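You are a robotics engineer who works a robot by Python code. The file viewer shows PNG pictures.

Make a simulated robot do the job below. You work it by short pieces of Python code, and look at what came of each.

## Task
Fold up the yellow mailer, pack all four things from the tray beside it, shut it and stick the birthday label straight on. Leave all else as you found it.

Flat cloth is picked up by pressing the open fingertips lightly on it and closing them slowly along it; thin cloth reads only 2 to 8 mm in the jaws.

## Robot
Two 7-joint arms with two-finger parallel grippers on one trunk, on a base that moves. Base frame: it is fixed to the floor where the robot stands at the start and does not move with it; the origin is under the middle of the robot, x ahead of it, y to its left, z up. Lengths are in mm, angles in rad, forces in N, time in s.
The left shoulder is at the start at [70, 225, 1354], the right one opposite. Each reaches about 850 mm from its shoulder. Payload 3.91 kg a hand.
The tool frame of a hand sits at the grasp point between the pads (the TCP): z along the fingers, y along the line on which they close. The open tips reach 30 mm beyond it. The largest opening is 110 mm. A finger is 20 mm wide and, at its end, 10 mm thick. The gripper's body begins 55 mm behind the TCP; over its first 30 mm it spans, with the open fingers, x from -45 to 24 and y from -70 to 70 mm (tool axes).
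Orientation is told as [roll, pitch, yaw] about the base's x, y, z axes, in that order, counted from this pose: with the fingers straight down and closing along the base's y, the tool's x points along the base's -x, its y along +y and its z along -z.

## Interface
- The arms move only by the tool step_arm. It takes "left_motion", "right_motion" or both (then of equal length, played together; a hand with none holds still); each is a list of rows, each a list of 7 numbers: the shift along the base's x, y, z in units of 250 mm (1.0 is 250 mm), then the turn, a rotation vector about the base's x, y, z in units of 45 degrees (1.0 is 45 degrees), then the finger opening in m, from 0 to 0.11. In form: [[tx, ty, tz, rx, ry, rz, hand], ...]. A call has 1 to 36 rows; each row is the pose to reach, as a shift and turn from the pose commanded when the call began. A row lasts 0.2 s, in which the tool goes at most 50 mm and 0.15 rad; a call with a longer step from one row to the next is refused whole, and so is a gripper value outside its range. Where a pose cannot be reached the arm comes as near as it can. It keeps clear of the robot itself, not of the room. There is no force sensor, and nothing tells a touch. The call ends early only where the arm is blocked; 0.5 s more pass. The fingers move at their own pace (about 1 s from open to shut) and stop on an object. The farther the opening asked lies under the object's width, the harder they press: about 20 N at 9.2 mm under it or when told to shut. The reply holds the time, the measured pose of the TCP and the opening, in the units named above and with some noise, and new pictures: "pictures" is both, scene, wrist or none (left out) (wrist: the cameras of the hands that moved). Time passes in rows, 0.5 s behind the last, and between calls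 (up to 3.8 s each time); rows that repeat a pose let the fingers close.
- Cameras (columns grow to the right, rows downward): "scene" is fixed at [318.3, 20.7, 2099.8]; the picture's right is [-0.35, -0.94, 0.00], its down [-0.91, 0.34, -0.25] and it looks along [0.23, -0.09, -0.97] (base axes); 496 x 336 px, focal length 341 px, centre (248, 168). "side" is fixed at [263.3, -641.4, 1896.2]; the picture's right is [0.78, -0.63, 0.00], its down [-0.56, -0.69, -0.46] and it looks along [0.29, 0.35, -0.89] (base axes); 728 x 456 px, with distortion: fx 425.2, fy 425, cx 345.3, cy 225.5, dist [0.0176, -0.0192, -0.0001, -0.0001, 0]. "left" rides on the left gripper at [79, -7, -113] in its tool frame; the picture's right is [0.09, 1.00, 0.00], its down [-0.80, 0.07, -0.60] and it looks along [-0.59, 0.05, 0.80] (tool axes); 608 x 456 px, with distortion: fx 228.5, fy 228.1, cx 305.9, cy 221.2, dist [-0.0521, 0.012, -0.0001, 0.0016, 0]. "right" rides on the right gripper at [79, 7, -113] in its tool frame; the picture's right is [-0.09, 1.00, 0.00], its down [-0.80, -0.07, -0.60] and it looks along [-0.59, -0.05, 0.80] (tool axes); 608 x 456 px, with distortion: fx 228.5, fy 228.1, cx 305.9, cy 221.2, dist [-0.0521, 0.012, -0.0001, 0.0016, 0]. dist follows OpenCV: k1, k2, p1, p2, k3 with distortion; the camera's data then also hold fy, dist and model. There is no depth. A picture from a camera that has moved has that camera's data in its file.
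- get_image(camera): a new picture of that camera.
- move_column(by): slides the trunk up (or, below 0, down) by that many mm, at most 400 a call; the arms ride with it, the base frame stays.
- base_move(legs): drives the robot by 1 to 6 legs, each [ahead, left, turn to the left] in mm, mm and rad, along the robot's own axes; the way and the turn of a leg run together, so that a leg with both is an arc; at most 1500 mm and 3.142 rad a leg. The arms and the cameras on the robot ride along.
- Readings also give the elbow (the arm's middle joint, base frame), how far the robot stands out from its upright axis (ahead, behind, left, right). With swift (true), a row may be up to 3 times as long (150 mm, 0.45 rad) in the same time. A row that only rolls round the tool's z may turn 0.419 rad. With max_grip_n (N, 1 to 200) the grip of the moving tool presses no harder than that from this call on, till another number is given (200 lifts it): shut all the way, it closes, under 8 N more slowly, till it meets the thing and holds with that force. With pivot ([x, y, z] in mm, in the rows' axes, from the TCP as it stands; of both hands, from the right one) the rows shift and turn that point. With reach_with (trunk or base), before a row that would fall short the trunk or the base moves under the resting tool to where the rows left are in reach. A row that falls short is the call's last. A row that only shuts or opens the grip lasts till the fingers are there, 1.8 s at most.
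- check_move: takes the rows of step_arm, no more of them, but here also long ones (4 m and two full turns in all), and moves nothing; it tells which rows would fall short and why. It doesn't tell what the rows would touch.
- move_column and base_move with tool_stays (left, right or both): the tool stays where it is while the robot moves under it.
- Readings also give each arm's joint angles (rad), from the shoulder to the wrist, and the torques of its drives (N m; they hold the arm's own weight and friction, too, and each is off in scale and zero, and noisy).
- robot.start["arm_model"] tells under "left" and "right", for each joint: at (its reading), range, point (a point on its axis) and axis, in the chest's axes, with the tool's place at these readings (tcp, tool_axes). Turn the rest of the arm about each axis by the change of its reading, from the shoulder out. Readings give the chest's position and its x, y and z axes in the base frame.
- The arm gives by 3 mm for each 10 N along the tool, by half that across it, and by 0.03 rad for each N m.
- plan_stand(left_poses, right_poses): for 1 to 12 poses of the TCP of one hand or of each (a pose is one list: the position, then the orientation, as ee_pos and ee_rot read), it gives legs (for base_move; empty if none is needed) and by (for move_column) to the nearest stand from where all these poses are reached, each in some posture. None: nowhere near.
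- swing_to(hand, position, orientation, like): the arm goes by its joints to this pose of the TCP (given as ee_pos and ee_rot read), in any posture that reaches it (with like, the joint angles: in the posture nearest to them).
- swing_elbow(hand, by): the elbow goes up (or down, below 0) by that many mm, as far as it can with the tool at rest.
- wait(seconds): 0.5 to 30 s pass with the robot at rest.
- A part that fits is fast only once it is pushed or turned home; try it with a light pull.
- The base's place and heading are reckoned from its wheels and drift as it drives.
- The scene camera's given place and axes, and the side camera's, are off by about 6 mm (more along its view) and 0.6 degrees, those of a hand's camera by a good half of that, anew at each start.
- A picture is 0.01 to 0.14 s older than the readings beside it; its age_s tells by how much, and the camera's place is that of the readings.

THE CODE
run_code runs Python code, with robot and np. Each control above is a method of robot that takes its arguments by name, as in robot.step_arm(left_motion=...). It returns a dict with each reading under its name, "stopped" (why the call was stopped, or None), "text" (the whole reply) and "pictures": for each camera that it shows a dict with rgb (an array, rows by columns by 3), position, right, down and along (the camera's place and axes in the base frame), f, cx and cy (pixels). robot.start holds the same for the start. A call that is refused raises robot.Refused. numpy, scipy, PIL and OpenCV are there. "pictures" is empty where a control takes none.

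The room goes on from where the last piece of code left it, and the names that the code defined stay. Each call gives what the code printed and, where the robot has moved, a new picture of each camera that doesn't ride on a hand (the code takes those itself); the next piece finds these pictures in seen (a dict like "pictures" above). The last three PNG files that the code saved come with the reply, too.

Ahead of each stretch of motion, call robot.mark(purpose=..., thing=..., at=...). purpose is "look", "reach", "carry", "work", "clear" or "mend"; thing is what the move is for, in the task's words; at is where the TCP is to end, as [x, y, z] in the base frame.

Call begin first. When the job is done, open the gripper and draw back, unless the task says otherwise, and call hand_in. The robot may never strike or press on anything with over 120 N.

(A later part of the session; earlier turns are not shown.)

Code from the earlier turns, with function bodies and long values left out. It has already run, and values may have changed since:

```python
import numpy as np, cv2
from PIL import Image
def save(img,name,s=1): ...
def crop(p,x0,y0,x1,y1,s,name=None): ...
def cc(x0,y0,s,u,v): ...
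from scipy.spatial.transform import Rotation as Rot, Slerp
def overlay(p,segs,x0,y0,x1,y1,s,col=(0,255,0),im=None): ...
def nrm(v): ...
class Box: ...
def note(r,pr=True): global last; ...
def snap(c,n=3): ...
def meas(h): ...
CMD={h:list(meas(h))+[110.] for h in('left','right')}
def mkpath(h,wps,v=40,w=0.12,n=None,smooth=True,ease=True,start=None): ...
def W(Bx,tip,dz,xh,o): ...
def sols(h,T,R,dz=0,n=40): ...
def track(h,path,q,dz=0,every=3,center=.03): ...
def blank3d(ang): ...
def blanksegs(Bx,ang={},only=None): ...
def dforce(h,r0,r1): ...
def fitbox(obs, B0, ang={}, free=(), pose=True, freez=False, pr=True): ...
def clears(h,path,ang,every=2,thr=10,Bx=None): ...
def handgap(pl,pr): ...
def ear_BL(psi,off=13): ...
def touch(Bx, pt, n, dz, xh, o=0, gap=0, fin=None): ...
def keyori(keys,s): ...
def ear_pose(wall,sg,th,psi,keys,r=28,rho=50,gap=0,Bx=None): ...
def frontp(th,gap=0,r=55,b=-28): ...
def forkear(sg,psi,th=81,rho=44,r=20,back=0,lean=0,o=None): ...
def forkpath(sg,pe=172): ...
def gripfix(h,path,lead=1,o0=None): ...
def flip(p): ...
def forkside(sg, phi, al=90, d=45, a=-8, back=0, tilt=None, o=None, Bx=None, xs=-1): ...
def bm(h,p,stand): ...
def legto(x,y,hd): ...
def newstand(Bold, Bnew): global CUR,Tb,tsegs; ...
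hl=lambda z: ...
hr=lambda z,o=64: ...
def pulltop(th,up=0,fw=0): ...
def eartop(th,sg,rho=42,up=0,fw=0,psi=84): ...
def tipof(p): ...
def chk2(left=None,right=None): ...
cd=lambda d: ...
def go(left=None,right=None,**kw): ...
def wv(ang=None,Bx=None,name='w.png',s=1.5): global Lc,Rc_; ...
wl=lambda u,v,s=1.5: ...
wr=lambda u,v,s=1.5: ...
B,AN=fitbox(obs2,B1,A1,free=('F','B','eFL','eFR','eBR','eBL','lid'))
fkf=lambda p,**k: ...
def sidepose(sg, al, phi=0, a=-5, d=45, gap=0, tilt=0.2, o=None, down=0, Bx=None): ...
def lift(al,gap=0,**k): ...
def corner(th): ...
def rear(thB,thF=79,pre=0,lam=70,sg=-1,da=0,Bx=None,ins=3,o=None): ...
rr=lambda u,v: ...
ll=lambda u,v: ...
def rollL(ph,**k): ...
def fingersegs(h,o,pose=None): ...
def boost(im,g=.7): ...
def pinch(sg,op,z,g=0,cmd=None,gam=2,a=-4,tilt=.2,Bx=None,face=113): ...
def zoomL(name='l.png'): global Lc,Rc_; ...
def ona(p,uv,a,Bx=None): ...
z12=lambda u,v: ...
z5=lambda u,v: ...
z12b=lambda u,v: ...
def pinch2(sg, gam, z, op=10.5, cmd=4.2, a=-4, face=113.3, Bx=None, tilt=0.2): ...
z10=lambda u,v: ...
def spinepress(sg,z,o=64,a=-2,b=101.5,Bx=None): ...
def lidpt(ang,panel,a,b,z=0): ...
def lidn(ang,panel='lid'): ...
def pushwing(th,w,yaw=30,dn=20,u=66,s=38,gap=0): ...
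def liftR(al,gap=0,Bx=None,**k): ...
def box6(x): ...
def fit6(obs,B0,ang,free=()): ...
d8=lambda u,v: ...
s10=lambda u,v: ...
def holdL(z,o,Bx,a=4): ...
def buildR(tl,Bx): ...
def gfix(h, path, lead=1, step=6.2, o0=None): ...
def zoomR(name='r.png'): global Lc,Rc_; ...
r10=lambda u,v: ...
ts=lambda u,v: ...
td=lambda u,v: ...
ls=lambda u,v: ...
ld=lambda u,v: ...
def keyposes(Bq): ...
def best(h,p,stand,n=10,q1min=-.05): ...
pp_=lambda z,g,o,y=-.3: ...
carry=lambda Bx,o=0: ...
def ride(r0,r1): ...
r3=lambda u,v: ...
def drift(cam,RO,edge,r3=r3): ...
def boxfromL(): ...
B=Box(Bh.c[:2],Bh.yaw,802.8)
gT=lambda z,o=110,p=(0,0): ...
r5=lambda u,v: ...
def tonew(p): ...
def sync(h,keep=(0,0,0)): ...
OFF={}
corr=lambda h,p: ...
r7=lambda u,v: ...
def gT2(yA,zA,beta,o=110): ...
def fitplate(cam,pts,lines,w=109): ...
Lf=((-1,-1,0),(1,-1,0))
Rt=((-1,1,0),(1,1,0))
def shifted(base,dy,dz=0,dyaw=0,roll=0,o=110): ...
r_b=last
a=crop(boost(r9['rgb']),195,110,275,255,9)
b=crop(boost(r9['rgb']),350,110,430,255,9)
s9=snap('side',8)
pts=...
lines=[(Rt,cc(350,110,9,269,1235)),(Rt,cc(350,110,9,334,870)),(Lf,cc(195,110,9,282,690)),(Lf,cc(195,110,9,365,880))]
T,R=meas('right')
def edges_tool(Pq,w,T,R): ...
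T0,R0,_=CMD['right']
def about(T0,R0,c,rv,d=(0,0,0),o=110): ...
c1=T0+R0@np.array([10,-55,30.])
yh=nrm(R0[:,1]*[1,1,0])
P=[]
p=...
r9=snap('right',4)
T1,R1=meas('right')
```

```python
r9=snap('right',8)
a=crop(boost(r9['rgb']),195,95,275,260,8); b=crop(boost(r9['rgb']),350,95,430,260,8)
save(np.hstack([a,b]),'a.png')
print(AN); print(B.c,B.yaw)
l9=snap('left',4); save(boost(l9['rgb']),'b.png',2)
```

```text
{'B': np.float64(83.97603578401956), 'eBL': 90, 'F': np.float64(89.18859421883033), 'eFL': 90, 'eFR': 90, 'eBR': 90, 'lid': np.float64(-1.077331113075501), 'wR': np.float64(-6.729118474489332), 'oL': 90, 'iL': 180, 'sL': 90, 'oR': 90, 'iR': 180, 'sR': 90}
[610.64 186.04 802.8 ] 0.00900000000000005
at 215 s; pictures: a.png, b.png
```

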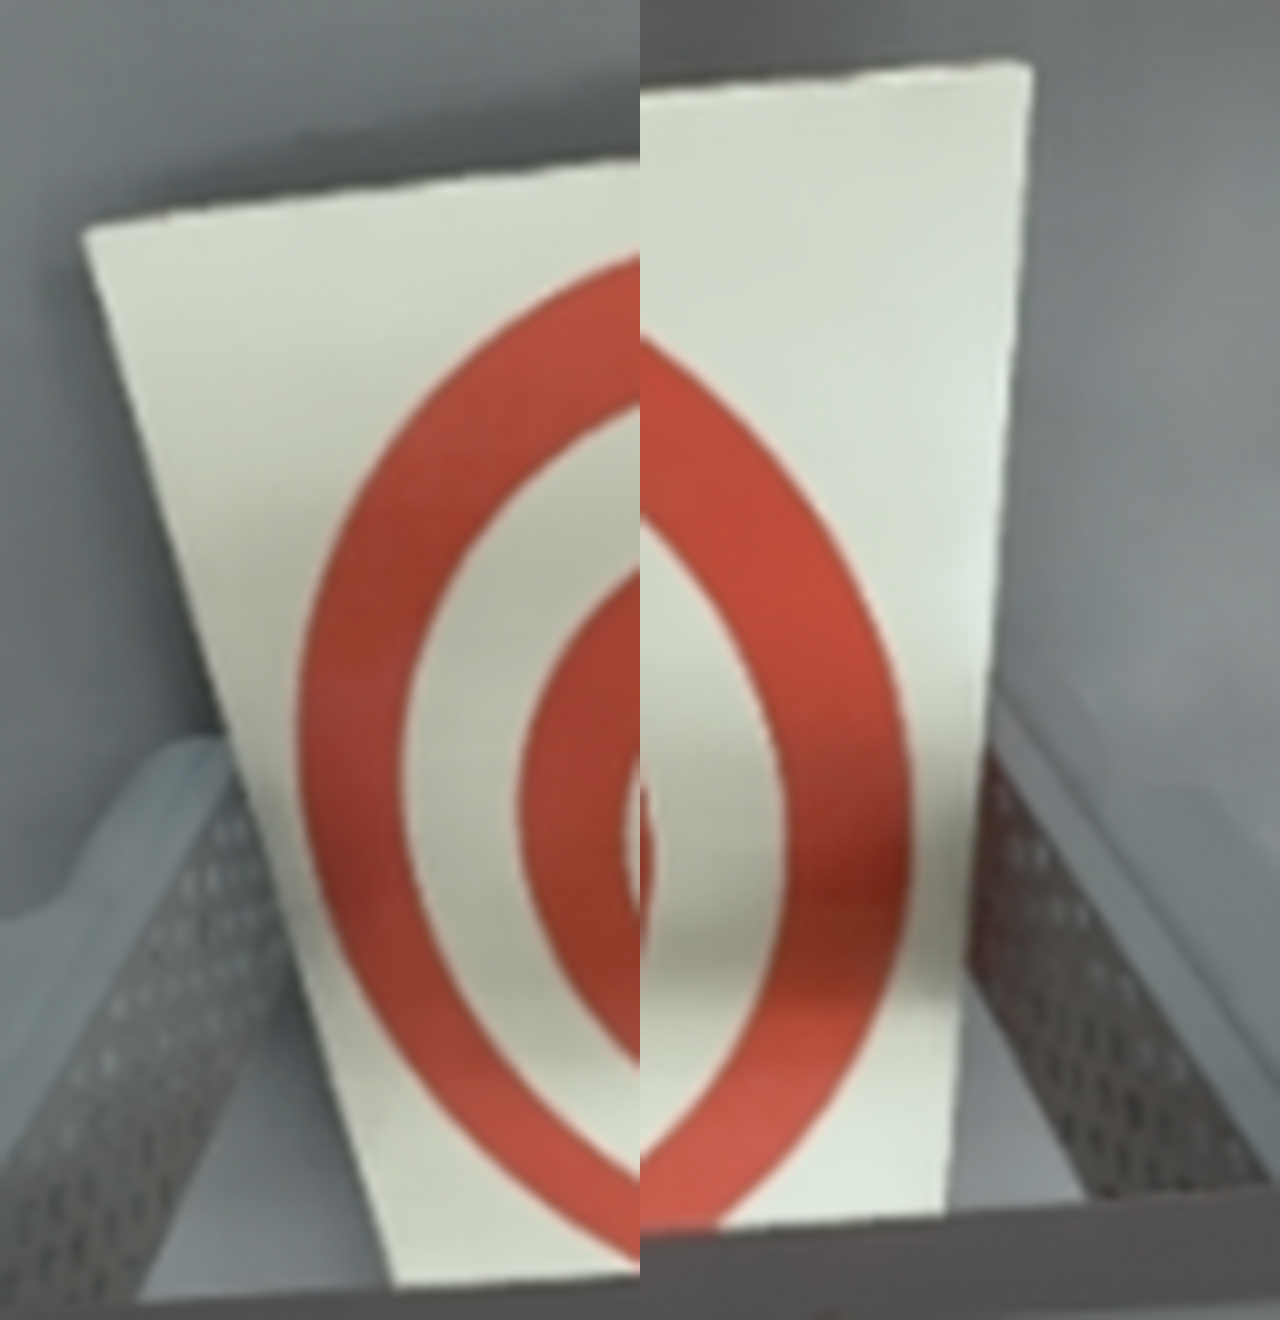

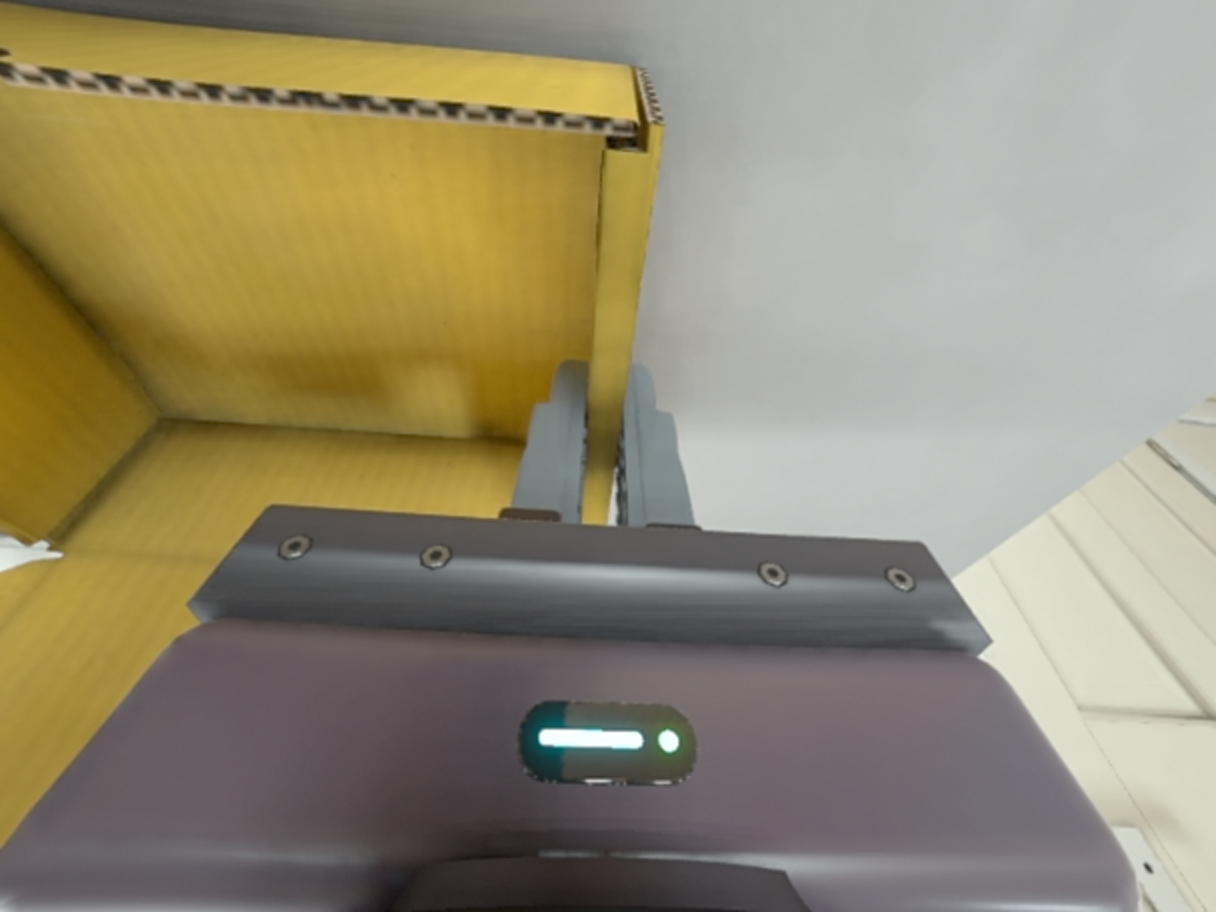

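```python
pts=[((-1,-1,0),cc(195,95,8,82,232)),((-1,1,0),cc(350,95,8,1035-640,60)),((0,0,0),np.array([608.5,406.5])/2-.25)]
lines=[(Rt,cc(350,95,8,946-640,1210)),(Rt,cc(350,95,8,975-640,850)),(Lf,cc(195,95,8,231,735)),(Lf,cc(195,95,8,394,1283))]
T,R=meas('right')
for w in(108,109,110):
    Pq=fitplate(r9,pts,lines,w); print('   ',edges_tool(Pq,w,T,R))
pan=blank3d(AN)
for k in('lid','wL','wR','tuck','T'):
    if k in pan: print(k,pan[k].round(0).tolist())
print(list(pan))
def views2(Bx,ang={},name='c.png',only=None):
    S=snap('scene',4); D=snap('side',4); sg=blanksegs(Bx,ang,only) if Bx else []
    Image.fromarray(np.hstack([overlay(S,sg,100,120,230,250,6),overlay(D,sg,205,30,335,160,6)])).save(name); return S,D
S,D=views2(B,AN)
save(overlay(l9,blanksegs(B,AN),0,0,608,456,2),'b.png')
```

```text
108 [ -2.7 -12.    4.9] yaw,roll,pitch [-0.4  9.3 -0.5] 0.18
    [[[-53.8, 21.3], [-53.3, 18.9]], [[-52.5, 29.2], [-52.1, 26.8]], [[52.8, 3.5], [53.3, 1.1]], [[54.1, 11.4], [54.6, 9.0]]]
109 [ -2.2 -12.2   3.7] yaw,roll,pitch [-0.4  9.3 -0.5] 0.18
    [[[-54.4, 22.6], [-53.9, 20.2]], [[-53.1, 30.6], [-52.6, 28.2]], [[53.2, 4.6], [53.7, 2.2]], [[54.5, 12.6], [55.0, 10.2]]]
110 [ -1.6 -12.3   2.4] yaw,roll,pitch [-0.4  9.3 -0.5] 0.18
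    [[[-55.0, 24.0], [-54.5, 21.6]], [[-53.7, 31.9], [-53.2, 29.5]], [[53.6, 5.8], [54.1, 3.4]], [[54.9, 13.8], [55.4, 11.4]]]
lid [[83.0, -102.0, 72.0], [102.0, -102.0, 220.0], [102.0, 102.0, 220.0], [83.0, 102.0, 72.0]]
wL [[83.0, 102.0, 74.0], [84.0, 119.0, 80.0], [86.0, 136.0, 95.0], [89.0, 152.0, 116.0], [92.0, 167.0, 143.0], [98.0, 167.0, 192.0], [101.0, 102.0, 215.0]]
wR [[83.0, -103.0, 74.0], [86.0, -119.0, 80.0], [90.0, -136.0, 94.0], [94.0, -152.0, 115.0], [99.0, -167.0, 142.0], [106.0, -167.0, 191.0], [101.0, -103.0, 215.0]]
tuck [[102.0, -98.0, 220.0], [108.0, -98.0, 268.0], [109.0, -92.0, 282.0], [110.0, -78.0, 287.0], [110.0, 78.0, 287.0], [109.0, 92.0, 282.0], [108.0, 98.0, 268.0], [102.0, 98.0, 220.0]]
['base', 'F', 'B', 'lid', 'tuck', 'eFL', 'eBL', 'wL', 'oL', 'sL', 'iL', 'eFR', 'eBR', 'wR', 'oR', 'sR', 'iR']
at 215 s; pictures: c.png, b.png
```

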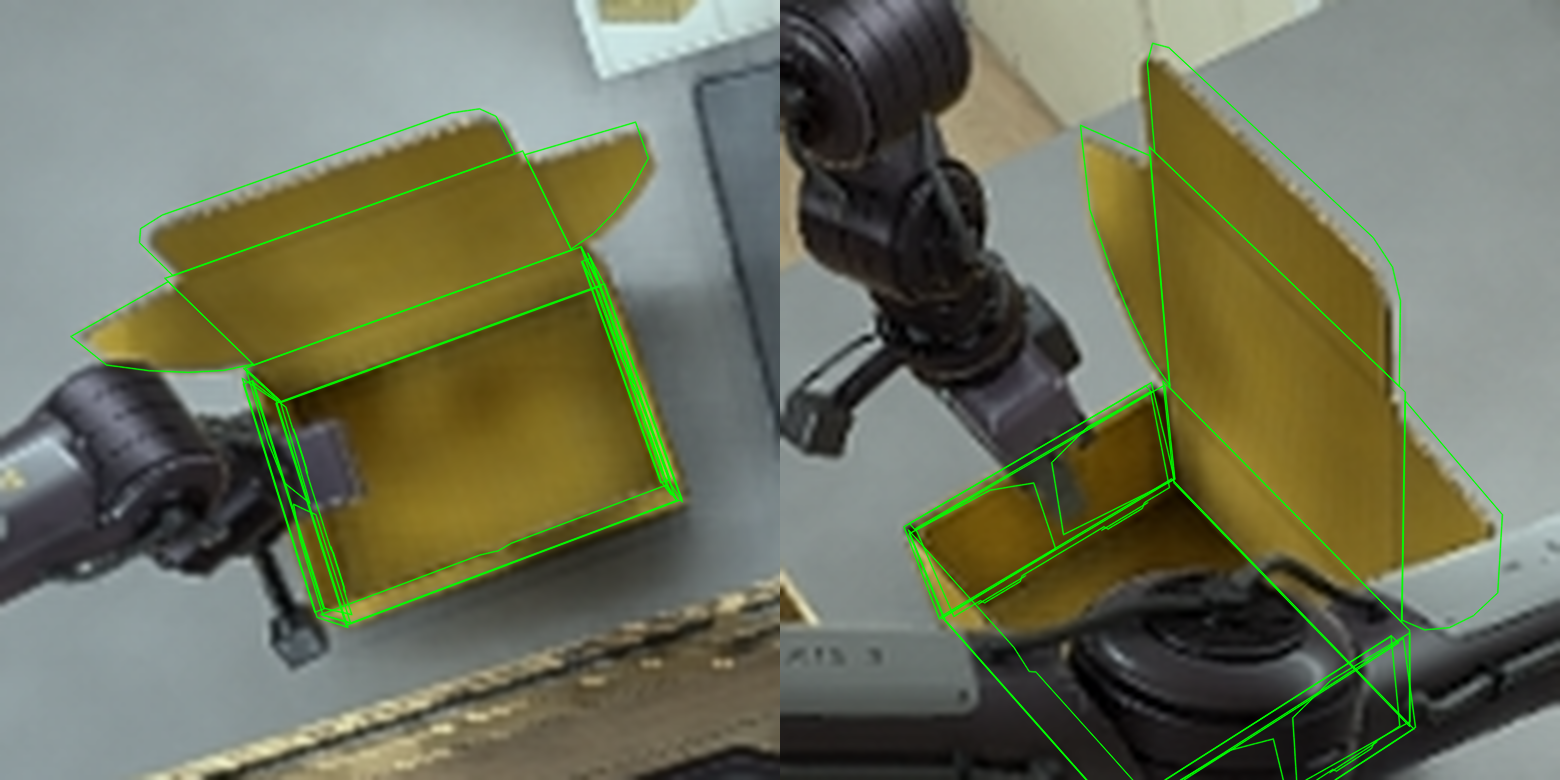

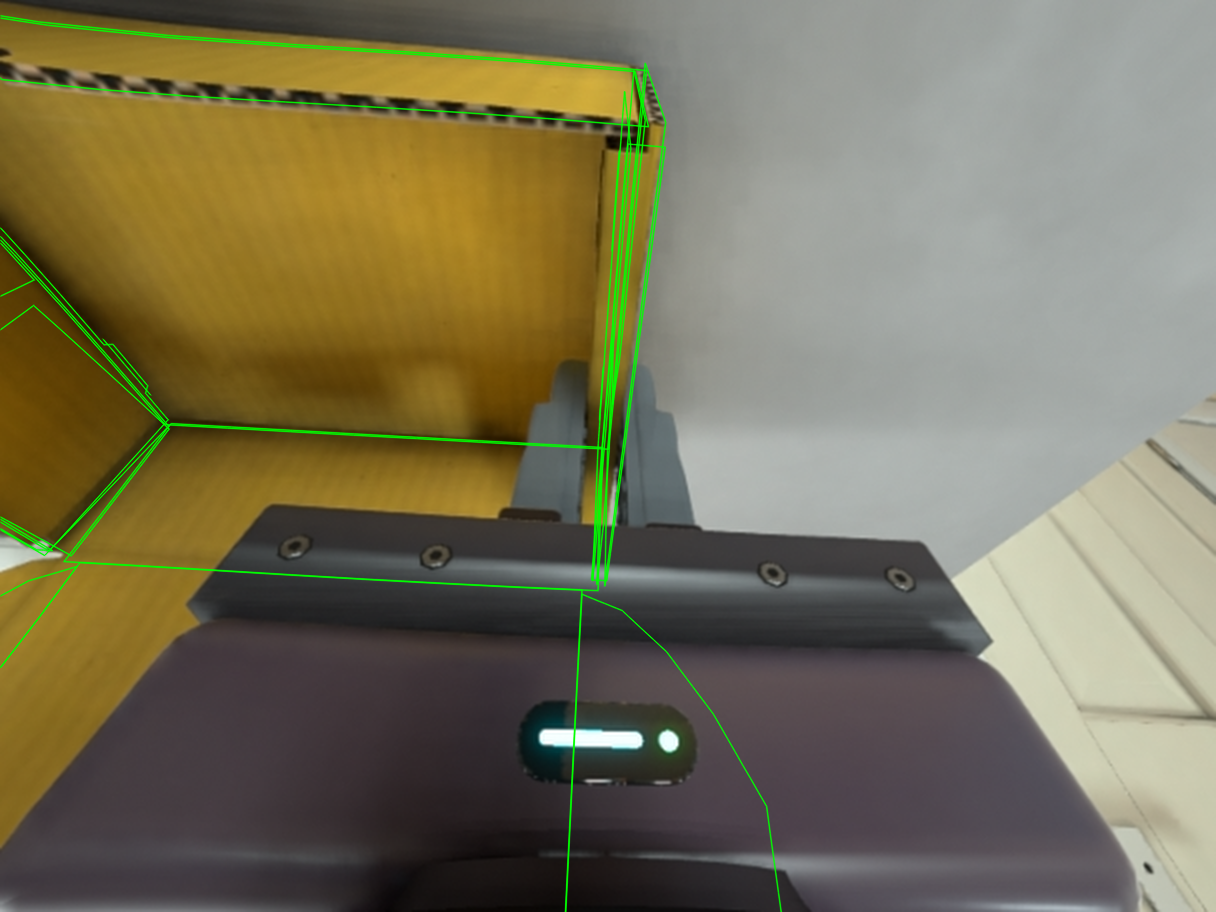

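```python
obs=[(S,'tuck',((366,-70),(366,70)),cc(100,120,6,300,172)),(S,'tuck',((366,-70),(366,70)),cc(100,120,6,430,126)),
(S,'wL',(270,167),cc(100,120,6,80,343)),(S,'wR',(270,-167),cc(100,120,6,640,132)),
(D,'wL',(270,167),cc(205,30,6,1083-780,141)),(D,'wR',(270,-167),cc(205,30,6,1496-780,527)),
(D,'tuck',((366,-70),(366,70)),cc(205,30,6,1250-780,132)),
(l9,'base',(76,-104),np.array([160,419])/2),(l9,'base',((76,-100),(76,100)),np.array([520,441])/2),
(l9,'F',((-148.5,20),(-148.5,100)),np.array([300,99])/2),(l9,'F',((-148.5,20),(-148.5,100)),np.array([600,124])/2),(l9,'F',((-148.5,20),(-148.5,100)),np.array([60,76])/2),
(l9,'oL',((-70,185.5,-1),(70,185.5,-1)),np.array([659,160])/2),(l9,'oL',((-70,185.5,-1),(70,185.5,-1)),np.array([633,350])/2),
(S,'base',(-76,-112),cc(100,120,6,687,503))]
Bn,An=fitbox(obs,B,AN,free=('lid','wL','wR','B'))
S,D=views2(Bn,An); save(overlay(l9,blanksegs(Bn,An),0,0,608,456,2),'b.png')
def wingpose(h,ang,Bx,s=45,r=255,lean=25,o=0,back=0,roll=0):
    sg=1 if h=='left' else -1; k='wL' if sg>0 else 'wR'; blank3d(ang); F=blank3d.FR[k]
    ea=F[:3,0]; eb=F[:3,1]*sg; l=np.radians(lean); dz=-ea*np.cos(l)-eb*np.sin(l)
    tip=(F@np.array([r,sg*(102.5+s),-1.0,1]))[:3]-dz*back
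    return W(Bx,tip,dz,eb,o)
def lidang(w,th,An=None,tuck=0):
    a=dict(An or AN); a.update(wL=w,wR=w,tuck=tuck); a['lid']=180-th-a['B']; return a
th0=180-An['B']-An['lid']; print(th0)
for h in('left','right'):
    print(h); p=wingpose(h,An,Bn,back=45,o=40); sols(h,p[0],p[1])
    p=wingpose(h,lidang(92,38,An),Bn); print('end',Bn.l(p[0]),p[1][:,2]); sols(h,p[0],p[1])
```

```text
c [608.9  183.54 802.8 ] yaw -0.70 in Tb [ 134.56 -395.04    2.28] 2.15 {'B': 100.9, 'eBL': 90.0, 'F': 89.2, 'eFL': 90.0, 'eFR': 90.0, 'eBR': 90.0, 'lid': -23.9, 'wR': -16.6, 'oL': 90.0, 'iL': 180.0, 'sL': 90.0, 'oR': 90.0, 'iR': 180.0, 'sR': 90.0, 'wL': -3.6} res [0.1 0.3 0.5 0.5 0.4 0.7 0.1 3.5 1.  0.4 0.3 0.4 0.4 0.9 0.3]
103.04473095902037
left
   [1.98, 0.52, -2.43, 1.31, -0.75, 0.96, 0.98] marg 0.13 elbow [-113.04  364.49  592.7 ] w5 [115.47 244.77 469.9 ]
   [1.86, 0.57, -2.2, 1.24, -1.05, 0.86, 0.78] marg 0.36 elbow [-109.07  373.28  564.44] w5 [127.53 240.42 475.03]
   [1.64, 0.6, -1.78, 1.1, -1.41, 0.63, 0.55] marg 0.05 elbow [-104.36  377.78  514.99] w5 [147.12 246.68 480.43]
end [-78.08 100.99 107.85] [ 0.97  0.   -0.23]
   [-0.89, -0.37, -0.22, 2.0, 0.0, 0.21, -0.38] marg 0.04 elbow [-582.46  141.09  312.54] w5 [-331.08  107.8   180.91]
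   [-0.59, 0.23, -0.71, 1.96, 0.79, 0.07, 0.02] marg 0.55 elbow [-519.49  305.75  248.72] w5 [-334.45  101.76  172.7 ]
   [-0.31, 0.45, -1.05, 1.92, 1.14, -0.09, 0.18] marg 0.33 elbow [-441.76  358.15  234.54] w5 [-337.03  102.69  161.03]
   [-0.09, 0.53, -1.32, 1.88, 1.35, -0.22, 0.26] marg 0.12 elbow [-383.93  375.17  233.63] w5 [-337.65  105.41  151.65]
right
   [1.7, 0.15, -2.38, 0.62, -1.39, 1.24, 0.08] marg 0.07 elbow [-102.48 -257.71  527.09] w5 [ 169.44 -209.34  453.72]
   [1.86, 0.26, -2.53, 0.97, -0.78, 1.25, 0.65] marg 0.03 elbow [-117.54 -292.48  571.11] w5 [ 136.04 -231.19  454.46]
end [ -78.08 -100.99  107.85] [ 0.97 -0.03 -0.23]
   [-0.86, -0.36, -0.17, 2.0, -0.1, 0.15, -0.38] marg 0.04 elbow [-591.5   -87.95  307.19] w5 [-336.97  -97.2   177.59]
   [-0.75, -0.0, -0.42, 2.0, 0.34, 0.13, -0.15] marg 0.40 elbow [-589.46 -189.03  272.17] w5 [-337.28  -94.32  176.75]
   [-0.53, 0.32, -0.74, 1.96, 0.78, 0.02, 0.07] marg 0.55 elbow [-537.11 -283.58  247.4 ] w5 [-339.61  -92.42  169.15]
   [-0.23, 0.53, -1.12, 1.92, 1.13, -0.14, 0.24] marg 0.34 elbow [-459.11 -341.56  240.55] w5 [-341.7   -94.61  157.44]
   [0.04, 0.6, -1.45, 1.88, 1.36, -0.29, 0.33] marg 0.11 elbow [-394.   -362.23  244.8 ] w5 [-341.82  -98.76  147.15]
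at 215 s; pictures: c.png, b.png
```

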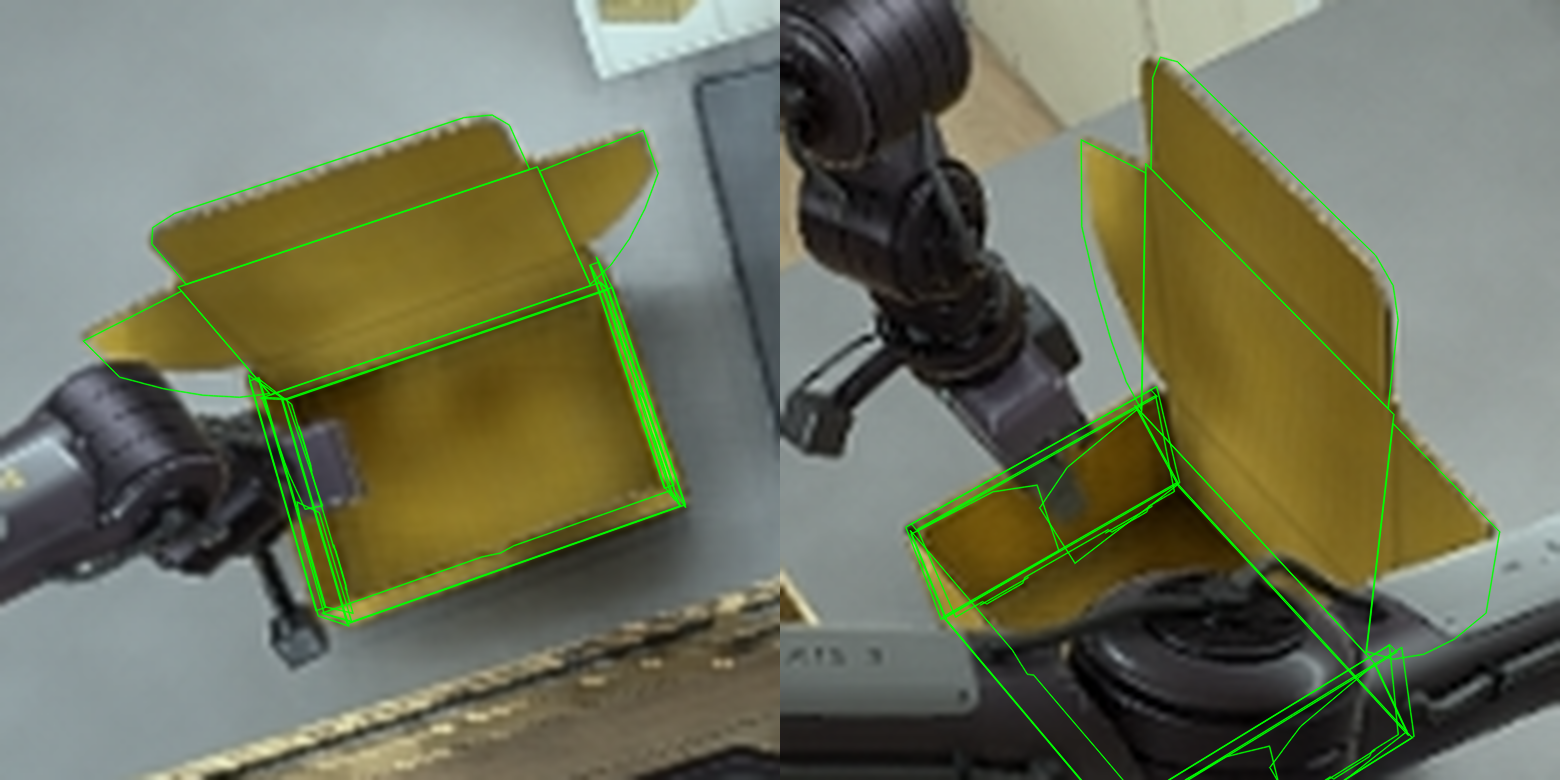

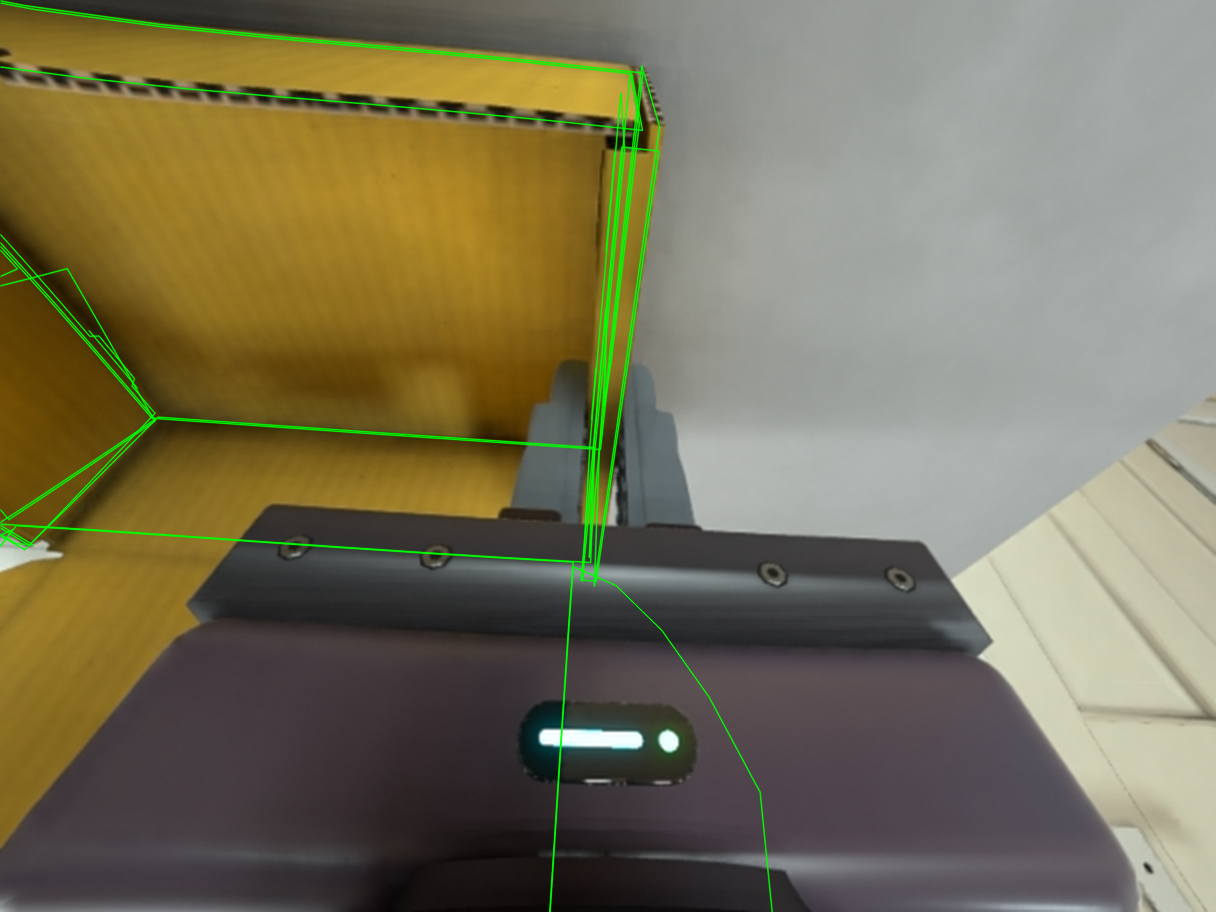

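```python
obs2=obs+[(l9,'B',((149.3,-100),(149.3,100)),np.array([120,557])/2),(D,'B',((149.3,-100),(149.3,100)),cc(205,30,6,1280-780,505)),(S,'B',((149.3,-100),(149.3,100)),cc(100,120,6,400,318))]
Bn,An=fitbox(obs2,B,AN,free=('lid','wL','wR','B','tuck'))
S,D=views2(Bn,An); save(overlay(l9,blanksegs(Bn,An),0,0,608,456,2),'b.png')
```

```text
c [608.72 183.29 802.8 ] yaw -0.86 in Tb [ 134.4  -395.3     2.28] 1.98 {'B': 85.5, 'eBL': 90.0, 'F': 89.2, 'eFL': 90.0, 'eFR': 90.0, 'eBR': 90.0, 'lid': 1.8, 'wR': -15.8, 'oL': 90.0, 'iL': 180.0, 'sL': 90.0, 'oR': 90.0, 'iR': 180.0, 'sR': 90.0, 'wL': -3.8, 'tuck': -15.6} res [0.2 0.3 0.4 0.7 1.3 0.4 0.2 2.7 1.  0.5 0.6 0.6 0.2 1.2 0.3 0.2 0.4 0.1]
at 215 s; pictures: c.png, b.png
```

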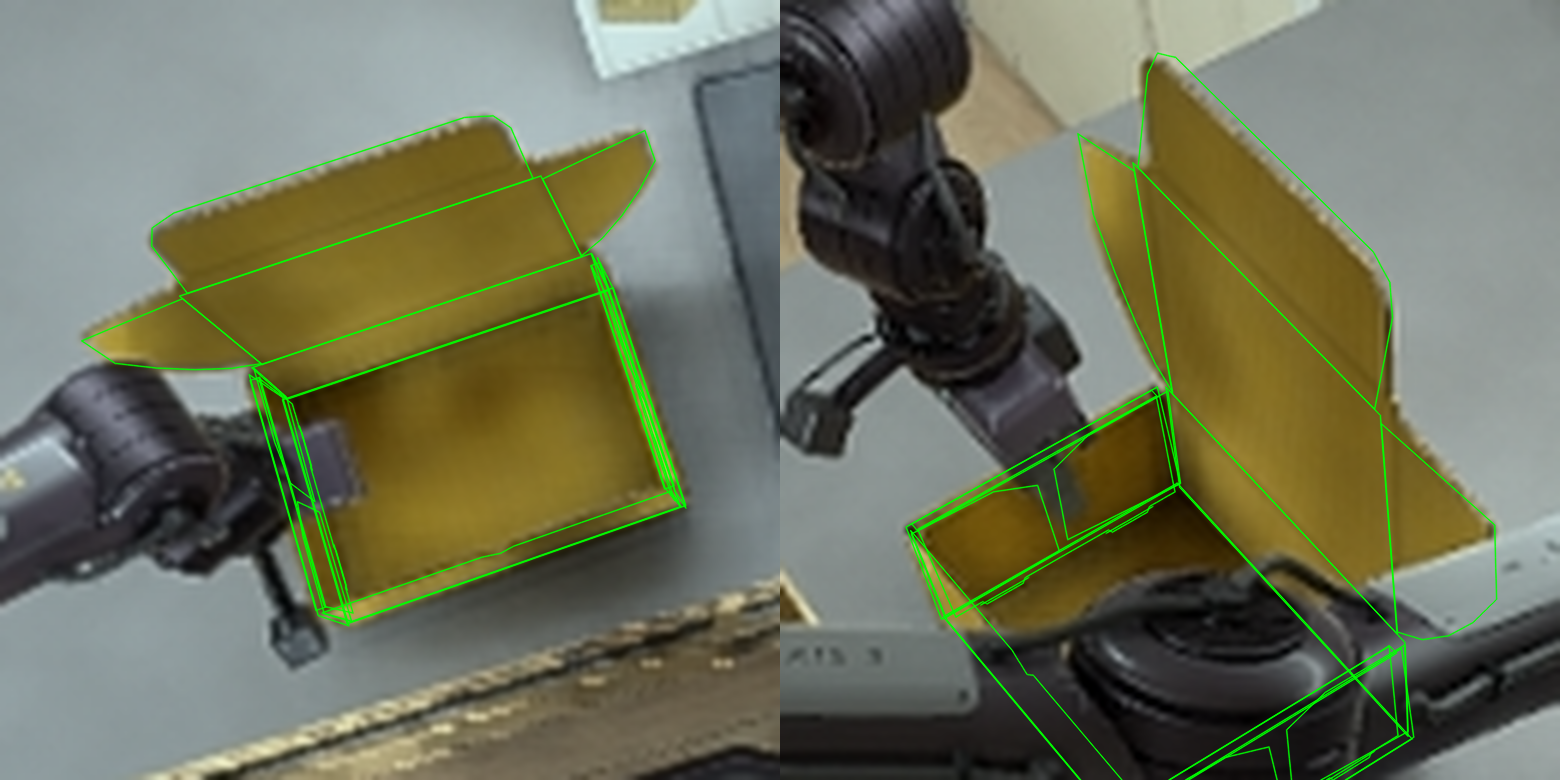

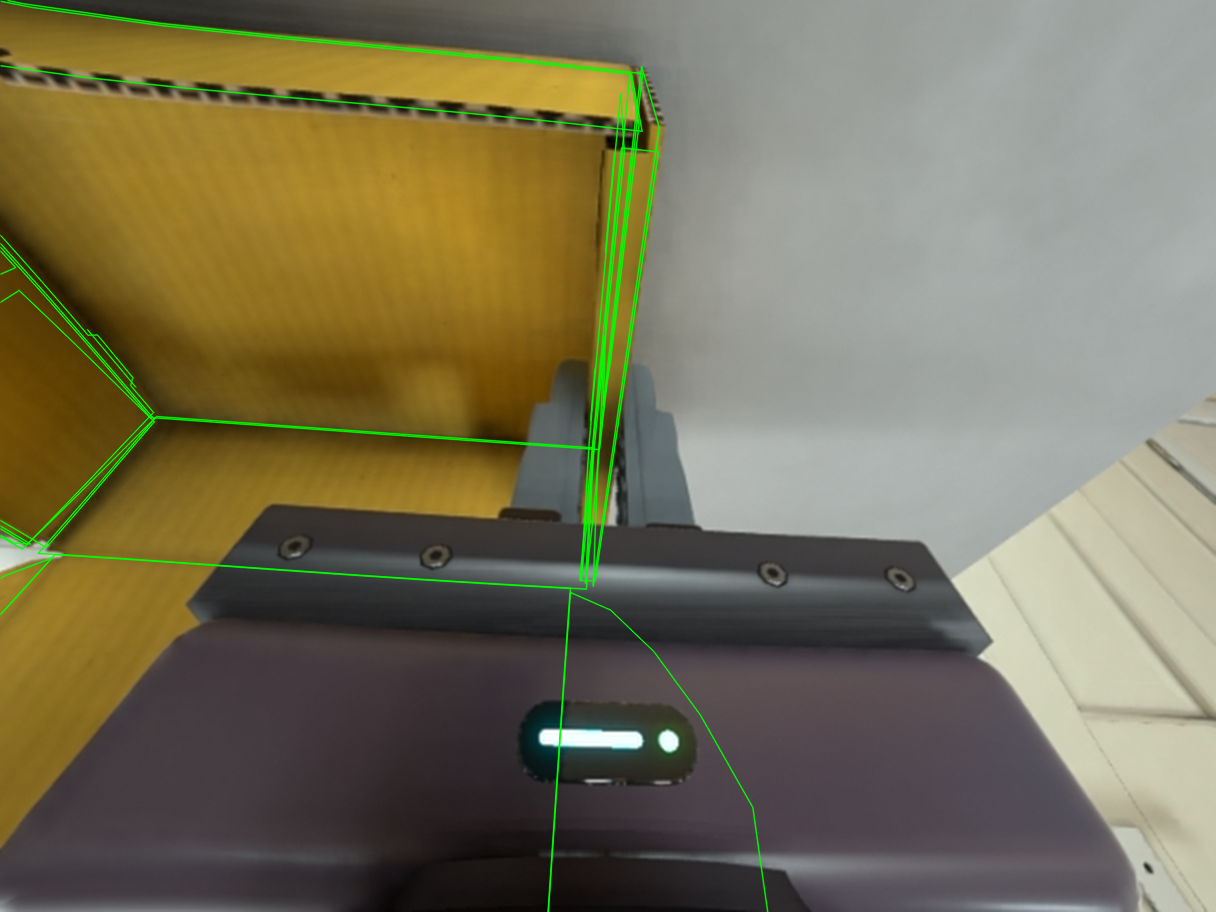

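```python
B=Box((609.5,183.5),np.radians(-.3),802.8); AN=dict(AN); AN.update(B=85,lid=0.5,wL=0,wR=-8,tuck=0)
print(sync('left'),sync('right'))
TL,RL,_=CMD['left']; TR,RR,_=CMD['right']
up=lambda p,d,o=None:(p[0]+np.array(d,float),p[1],p[2] if o is None else o)
waitL=corr('left',wingpose('left',AN,B,back=70,o=40))
midR=Slerp([0,1],Rot.from_matrix([RL,waitL[1]]))
l1=(TL-RL[:,2]*55,RL,36)
l2=(B.w(np.array([10,150,190.])),midR(.4).as_matrix(),40)
l3=(B.w(np.array([55,185,262.])),midR(.8).as_matrix(),40)
PL=[(TL,RL,36)]*2+mkpath('left',[l1,l2,l3,waitL],start=(TL,RL,36),v=42,w=.135)
PL=[(p[0],p[1],40) for p in PL]
clears('left',PL,AN,every=1,thr=8)
place=lambda z,a=4,b=25,o=0,lean=-.09:corr('right',W(B,(a,b,z),(lean,0,-1),(-1,0,0),o))
hi=place(100)
r1=(TR+[-8,2,30],RR,0); r2=(np.array([622,-70,hi[0][2]-8]),Slerp([0,1],Rot.from_matrix([RR,hi[1]]))(.5).as_matrix(),0)
r3=(np.array([hi[0][0],60,hi[0][2]+3]),hi[1],0)
PR=[(TR,RR,0)]*4+mkpath('right',[r1,r2,r3,up(hi,(0,-8,0))],start=(TR,RR,0),v=36)
print(len(PL),len(PR)); print(chk2(left=PL+[PL[-1]]*(len(PR)-len(PL)),right=PR+[PR[-1]]*(len(PL)-len(PR))))
clears('right',[(p[0]+OFF['right'],p[1],110) for p in PR],AN,every=1,thr=20)
print([round(handgap(PL[min(i,len(PL)-1)],(p[0],p[1],110))) for i,p in enumerate(PR)])
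print([tipof((p[0]+OFF['right'],p[1])).tolist() for p in PR])
track('right',PR+[place(3)],last['right_joint angles'],every=4)
```

```text
[ 1.3  -2.32 -2.52] [ 4.48 -6.29 -1.  ]
18 18
every row is in reach
right 0 [  92.96 -317.25    2.94] {'fin+:TABLE': 4, 'fin-:TABLE': 4}
right 1 [  92.96 -317.25    2.94] {'fin+:TABLE': 4, 'fin-:TABLE': 4}
right 2 [  92.96 -317.25    2.94] {'fin+:TABLE': 4, 'fin-:TABLE': 4}
right 3 [  92.96 -317.25    2.94] {'fin+:TABLE': 4, 'fin-:TABLE': 4}
right 12 [   4.77 -121.63  103.  ] {'body:lid': 18, 'body:tuck': 18, 'body:wR': 18}
right 13 [  4.6  -89.52 102.94] {'body:lid': 18, 'body:tuck': 18, 'body:wR': 18}
right 14 [  4.44 -59.82 102.67] {'body:lid': 18, 'body:tuck': 18}
right 15 [  4.3  -32.56 102.13] {'body:lid': 18, 'body:tuck': 18}
right 16 [  4.17  -7.24 101.25] {'body:lid': 18, 'body:tuck': 18}
right 17 [  4.04  17.   100.  ] {'body:lid': 18, 'body:tuck': 18}
[302, 302, 309, 316, 315, 313, 305, 294, 285, 271, 244, 215, 190, 169, 148, 130, 117, 104]
[[93.0, -317.3, 2.9], [93.0, -317.3, 2.9], [93.0, -317.3, 2.9], [93.0, -317.3, 2.9], [87.2, -316.0, 27.3], [75.6, -311.5, 46.4], [54.4, -299.7, 65.3], [30.2, -281.5, 82.0], [15.3, -259.4, 92.1], [10.9, -231.4, 96.7], [7.4, -195.4, 100.3], [5.3, -156.9, 102.5], [4.8, -121.6, 103.0], [4.6, -89.5, 102.9], [4.4, -59.8, 102.7], [4.3, -32.6, 102.1], [4.2, -7.2, 101.3], [4.0, 17.0, 100.0]]
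right 0 [1.25, 0.47, -1.73, 0.71, -1.26, 0.08, 1.91] err 0.0 marg 0.21 elbow [-138.87 -342.47  412.6 ] w5 [ 120.32 -309.04  296.97] w6 [ 113.24 -314.03  222.45]
right 4 [1.23, 0.55, -1.56, 0.82, -1.35, -0.06, 1.91] err 0.0 marg 0.11 elbow [-149.86 -362.6   413.63] w5 [ 116.81 -318.04  321.08] w6 [ 107.47 -312.73  246.83]
right 8 [1.35, 0.79, -1.62, 1.5, -1.42, -0.07, 2.29] err 0.0 marg 0.04 elbow [-183.1  -419.75  451.97] w5 [  44.02 -259.37  385.93] w6 [  33.1  -254.55  311.86]
right 12 [1.43, 0.49, -1.71, 1.55, -1.4, -0.05, 2.59] err 0.0 marg 0.06 elbow [-128.74 -346.56  460.25] w5 [  29.73 -117.18  397.43] w6 [  20.01 -115.31  323.07]
right 16 [1.43, 0.15, -1.73, 1.35, -1.4, -0.01, 2.72] err 0.0 marg 0.07 elbow [ -99.31 -250.14  457.57] w5 [ 26.99  -1.29 395.96] w6 [ 19.4   -0.9  321.32]
right 18 [1.22, -0.02, -1.76, 1.01, -1.28, -0.13, 2.57] err 0.0 marg 0.19 elbow [-113.79 -197.8   395.  ] w5 [ 34.02  26.05 296.43] w6 [ 19.25  31.33 223.07]
at 215 s; pictures: scene, side
```

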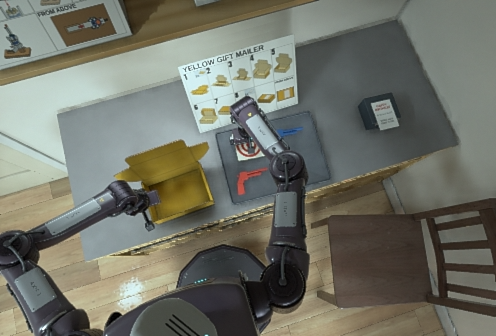

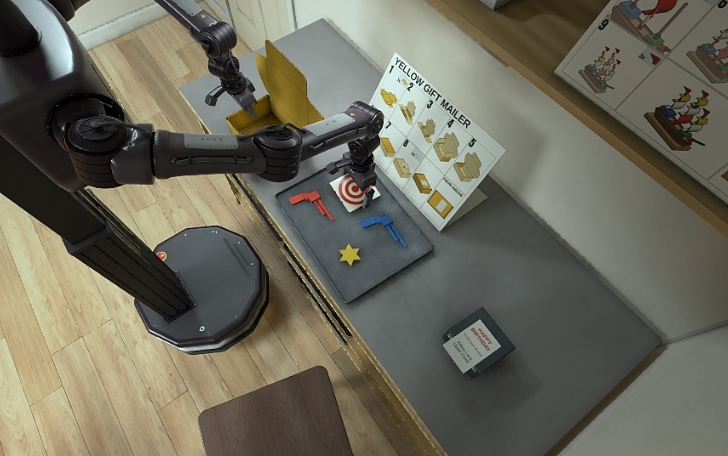

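```python
hi=place(102,lean=.04)
r2=(np.array([622,-70,hi[0][2]-8]),Slerp([0,1],Rot.from_matrix([RR,hi[1]]))(.7).as_matrix(),0)
r3=(np.array([hi[0][0],60,hi[0][2]+3]),hi[1],0)
PR=[(TR,RR,0)]*3+mkpath('right',[r1,r2,r3,up(hi,(0,-5,0))],start=(TR,RR,0),v=36)
print(chk2(left=PL+[PL[-1]]*(len(PR)-len(PL)),right=PR+[PR[-1]]*(len(PL)-len(PR))))
robot.mark(purpose='reach',thing='target board',at=[float(x) for x in TR+OFF['right']])
go(left=PL[:2],right=PR[:2],max_grip_n=14)
if last['right_opening']>104:
    robot.mark(purpose='carry',thing='target board',at=[float(x) for x in place(3)[0]+OFF['right']])
    go(left=PL[2:],right=PR[3:])
wv(AN); S,D=views2(B,AN)
```

```text
every row is in reach
t 216.2 chest z 1305.6
left tip(B) [  5.96 108.49  36.07] err [ 1.22 -2.34 -3.11] rot err 0.007 open 39.9 q [1.422, 0.536, -1.976, 1.724, -1.045, -0.363, 2.768] tau [22.32, -0.35, 6.77, 1.35, 0.17, -0.34, -0.02] elbow [-107.19  361.54  455.2 ]
right tip(B) [  92.43 -316.94    2.93] err [ 3.96 -5.93 -1.  ] rot err 0.004 open 109.1 q [1.274, 0.475, -1.792, 0.721, -1.237, 0.124, 1.936] tau [19.91, 0.99, 4.34, -0.24, -0.07, -0.02, 0.09] elbow [-141.61 -342.15  418.  ]
t 220.7 chest z 1305.5
left tip(B) [ 97.39 177.71 237.62] err [ 2.55 -1.84 -5.93] rot err 0.007 open 39.9 q [1.859, 0.796, -1.988, 1.475, -1.119, 0.579, 0.82] tau [24.86, -2.5, 7.62, -1.07, 0.36, 0.12, 0.06] elbow [-151.85  428.71  559.4 ]
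right tip(B) [  3.16  18.01 101.45] err [ 3.64 -8.1  -1.55] rot err 0.005 open 109.1 q [1.442, 0.133, -1.749, 1.445, -1.351, -0.148, 2.841] tau [17.96, -1.48, 7.95, 1.07, 0.0, -0.09, 0.11] elbow [ -99.8  -248.43  458.  ]
at 221 s; pictures: scene, side, w.png, c.png
```

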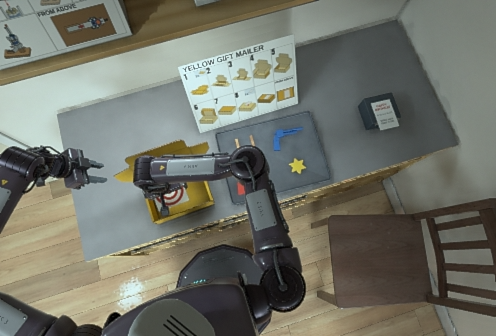

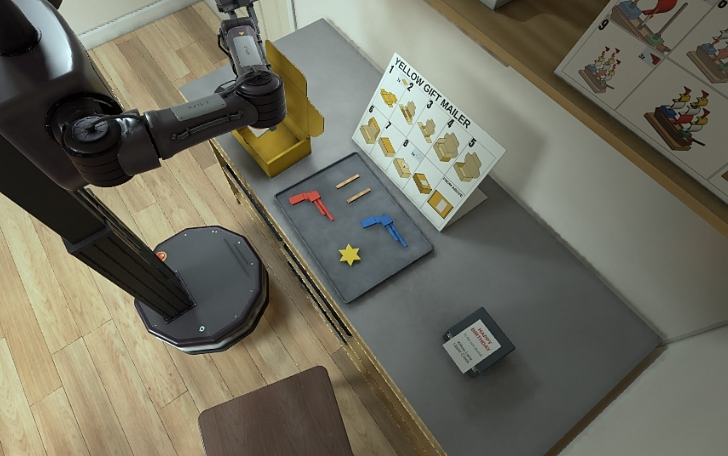

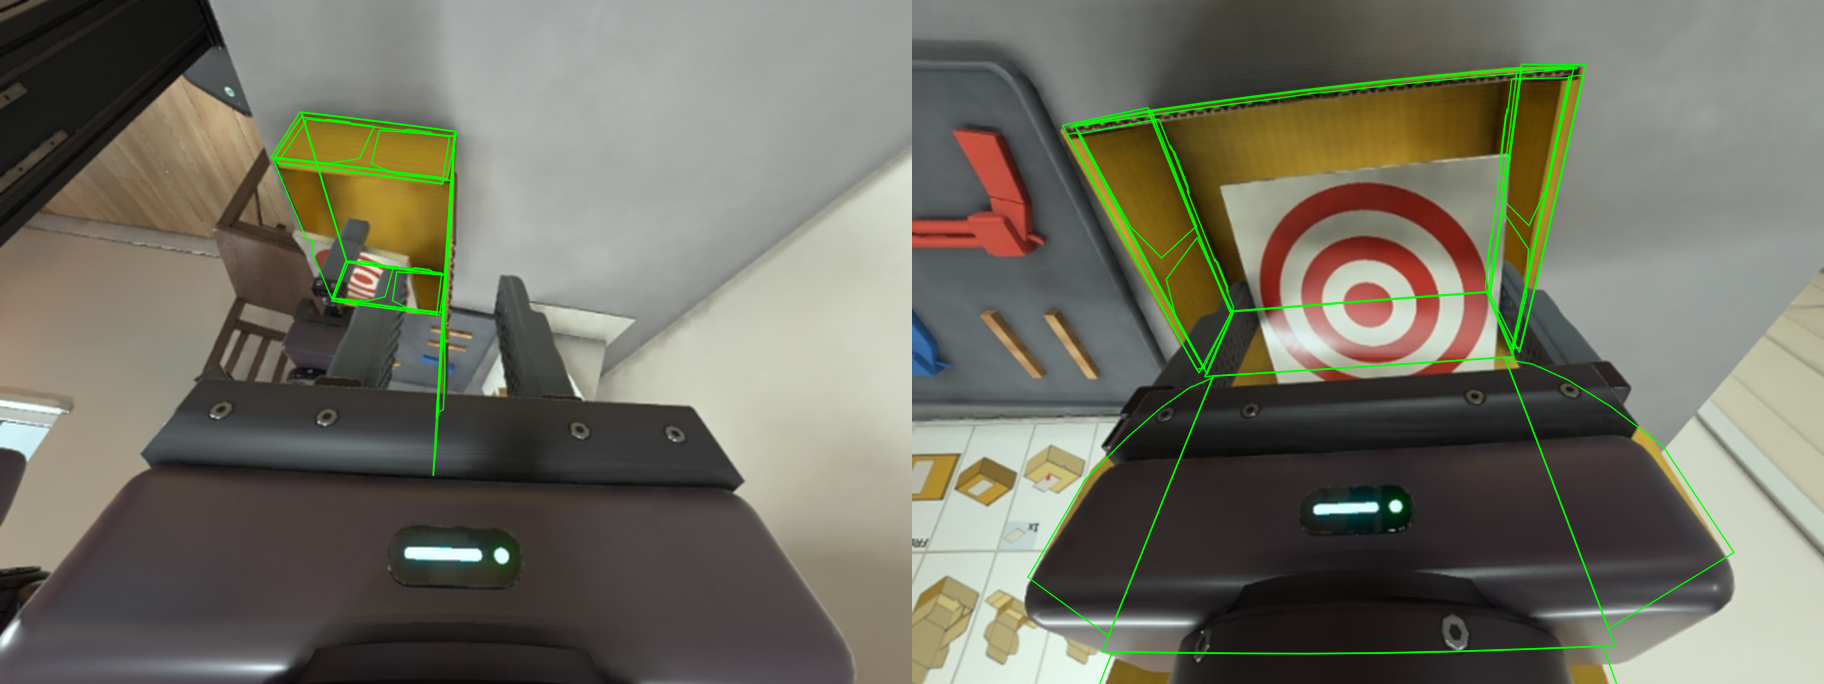

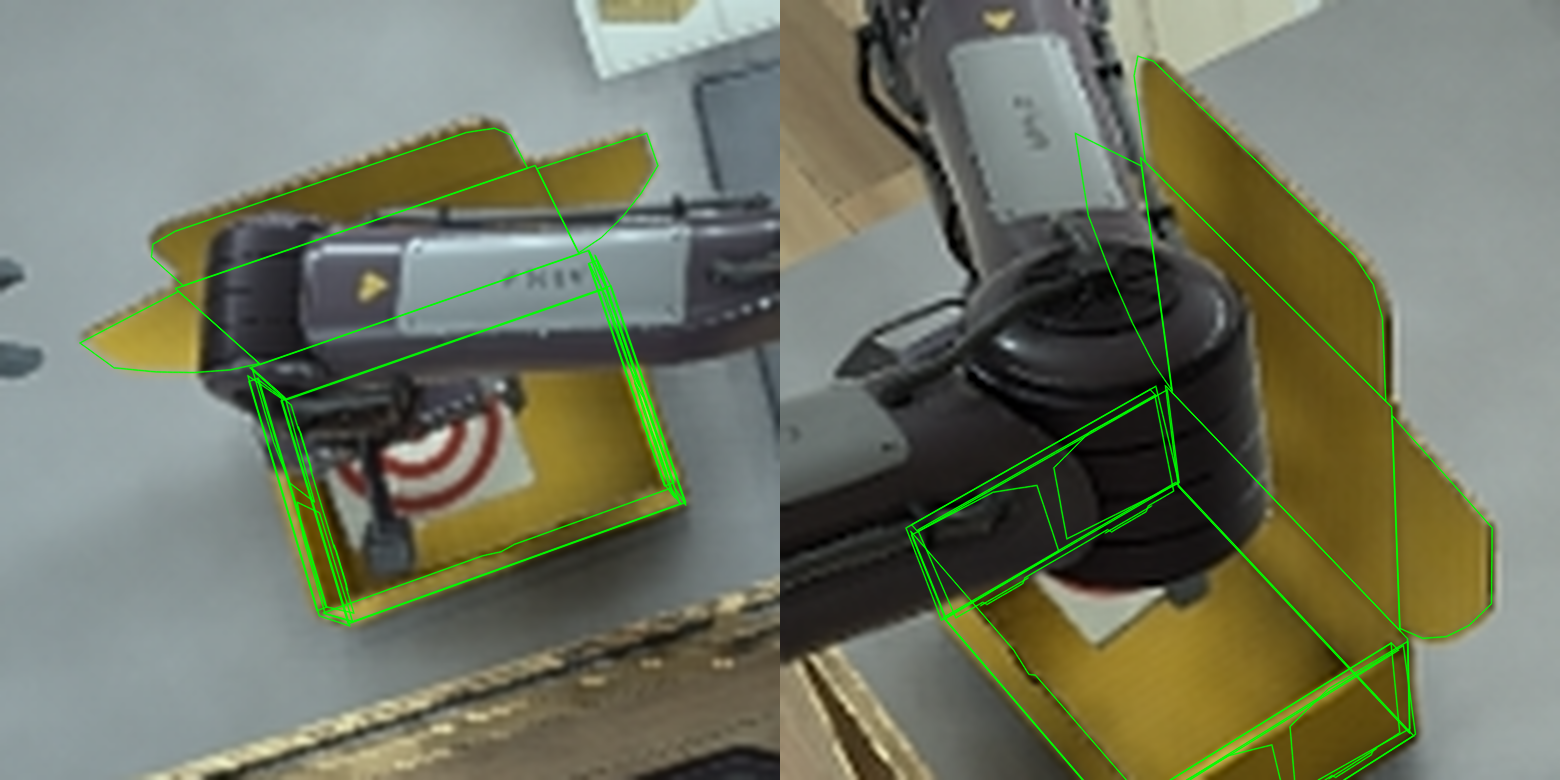

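```python
print(sync('right'))
pd=place(2.2,a=2,b=27,lean=-.10)
P=mkpath('right',[place(50,a=2,b=26,lean=-.04),place(14,a=2,b=27,lean=-.10),pd],v=28)
clears('right',[(p[0]+OFF['right'],p[1],110) for p in P],AN,every=1,thr=14); print(chk2(right=P))
r_b=last
go(right=P,max_grip_n=14)
print(dforce('right',r_b,last))
wv(AN)
```

```text
[ 3.6  -8.12 -1.55]
right 2 [ 2.05 26.5  37.9 ] {'fin+:eBL': 11, 'fin+:oL': 13, 'fin+:sL': 8, 'fin+:iL': 8}
right 3 [ 2.06 27.   15.39] {'fin+:eFL': 10, 'fin+:eBL': 10, 'fin+:oL': 13, 'fin+:sL': 7, 'fin+:iL': 8, 'body:lid': 12}
right 4 [ 2.  27.   2.2] {'fin+:base': 1, 'fin+:eFL': 10, 'fin+:eBL': 9, 'fin+:oL': 12, 'fin+:sL': 7, 'fin+:iL': 7, 'fin+:TABLE': 3, 'fin-:base': 1, 'fin-:TABLE': 3, 'rail:eBL': 11, 'rail:oL': 13, 'rail:sL': 7, 'rail:iL': 8, 'body:lid': 11}
every row is in reach
t 222.6 chest z 1305.5
right tip(B) [-1.21 27.83  3.48] err [ 0.39 -7.11 -0.27] rot err 0.005 open 109.1 q [1.26, -0.024, -1.836, 1.044, -1.246, -0.061, 2.616] tau [18.54, -2.35, 6.3, 2.08, -0.16, 0.03, 0.1] elbow [-111.85 -200.39  406.7 ]
[-1.15 -0.26 -0.91]
at 223 s; pictures: scene, side, w.png
```

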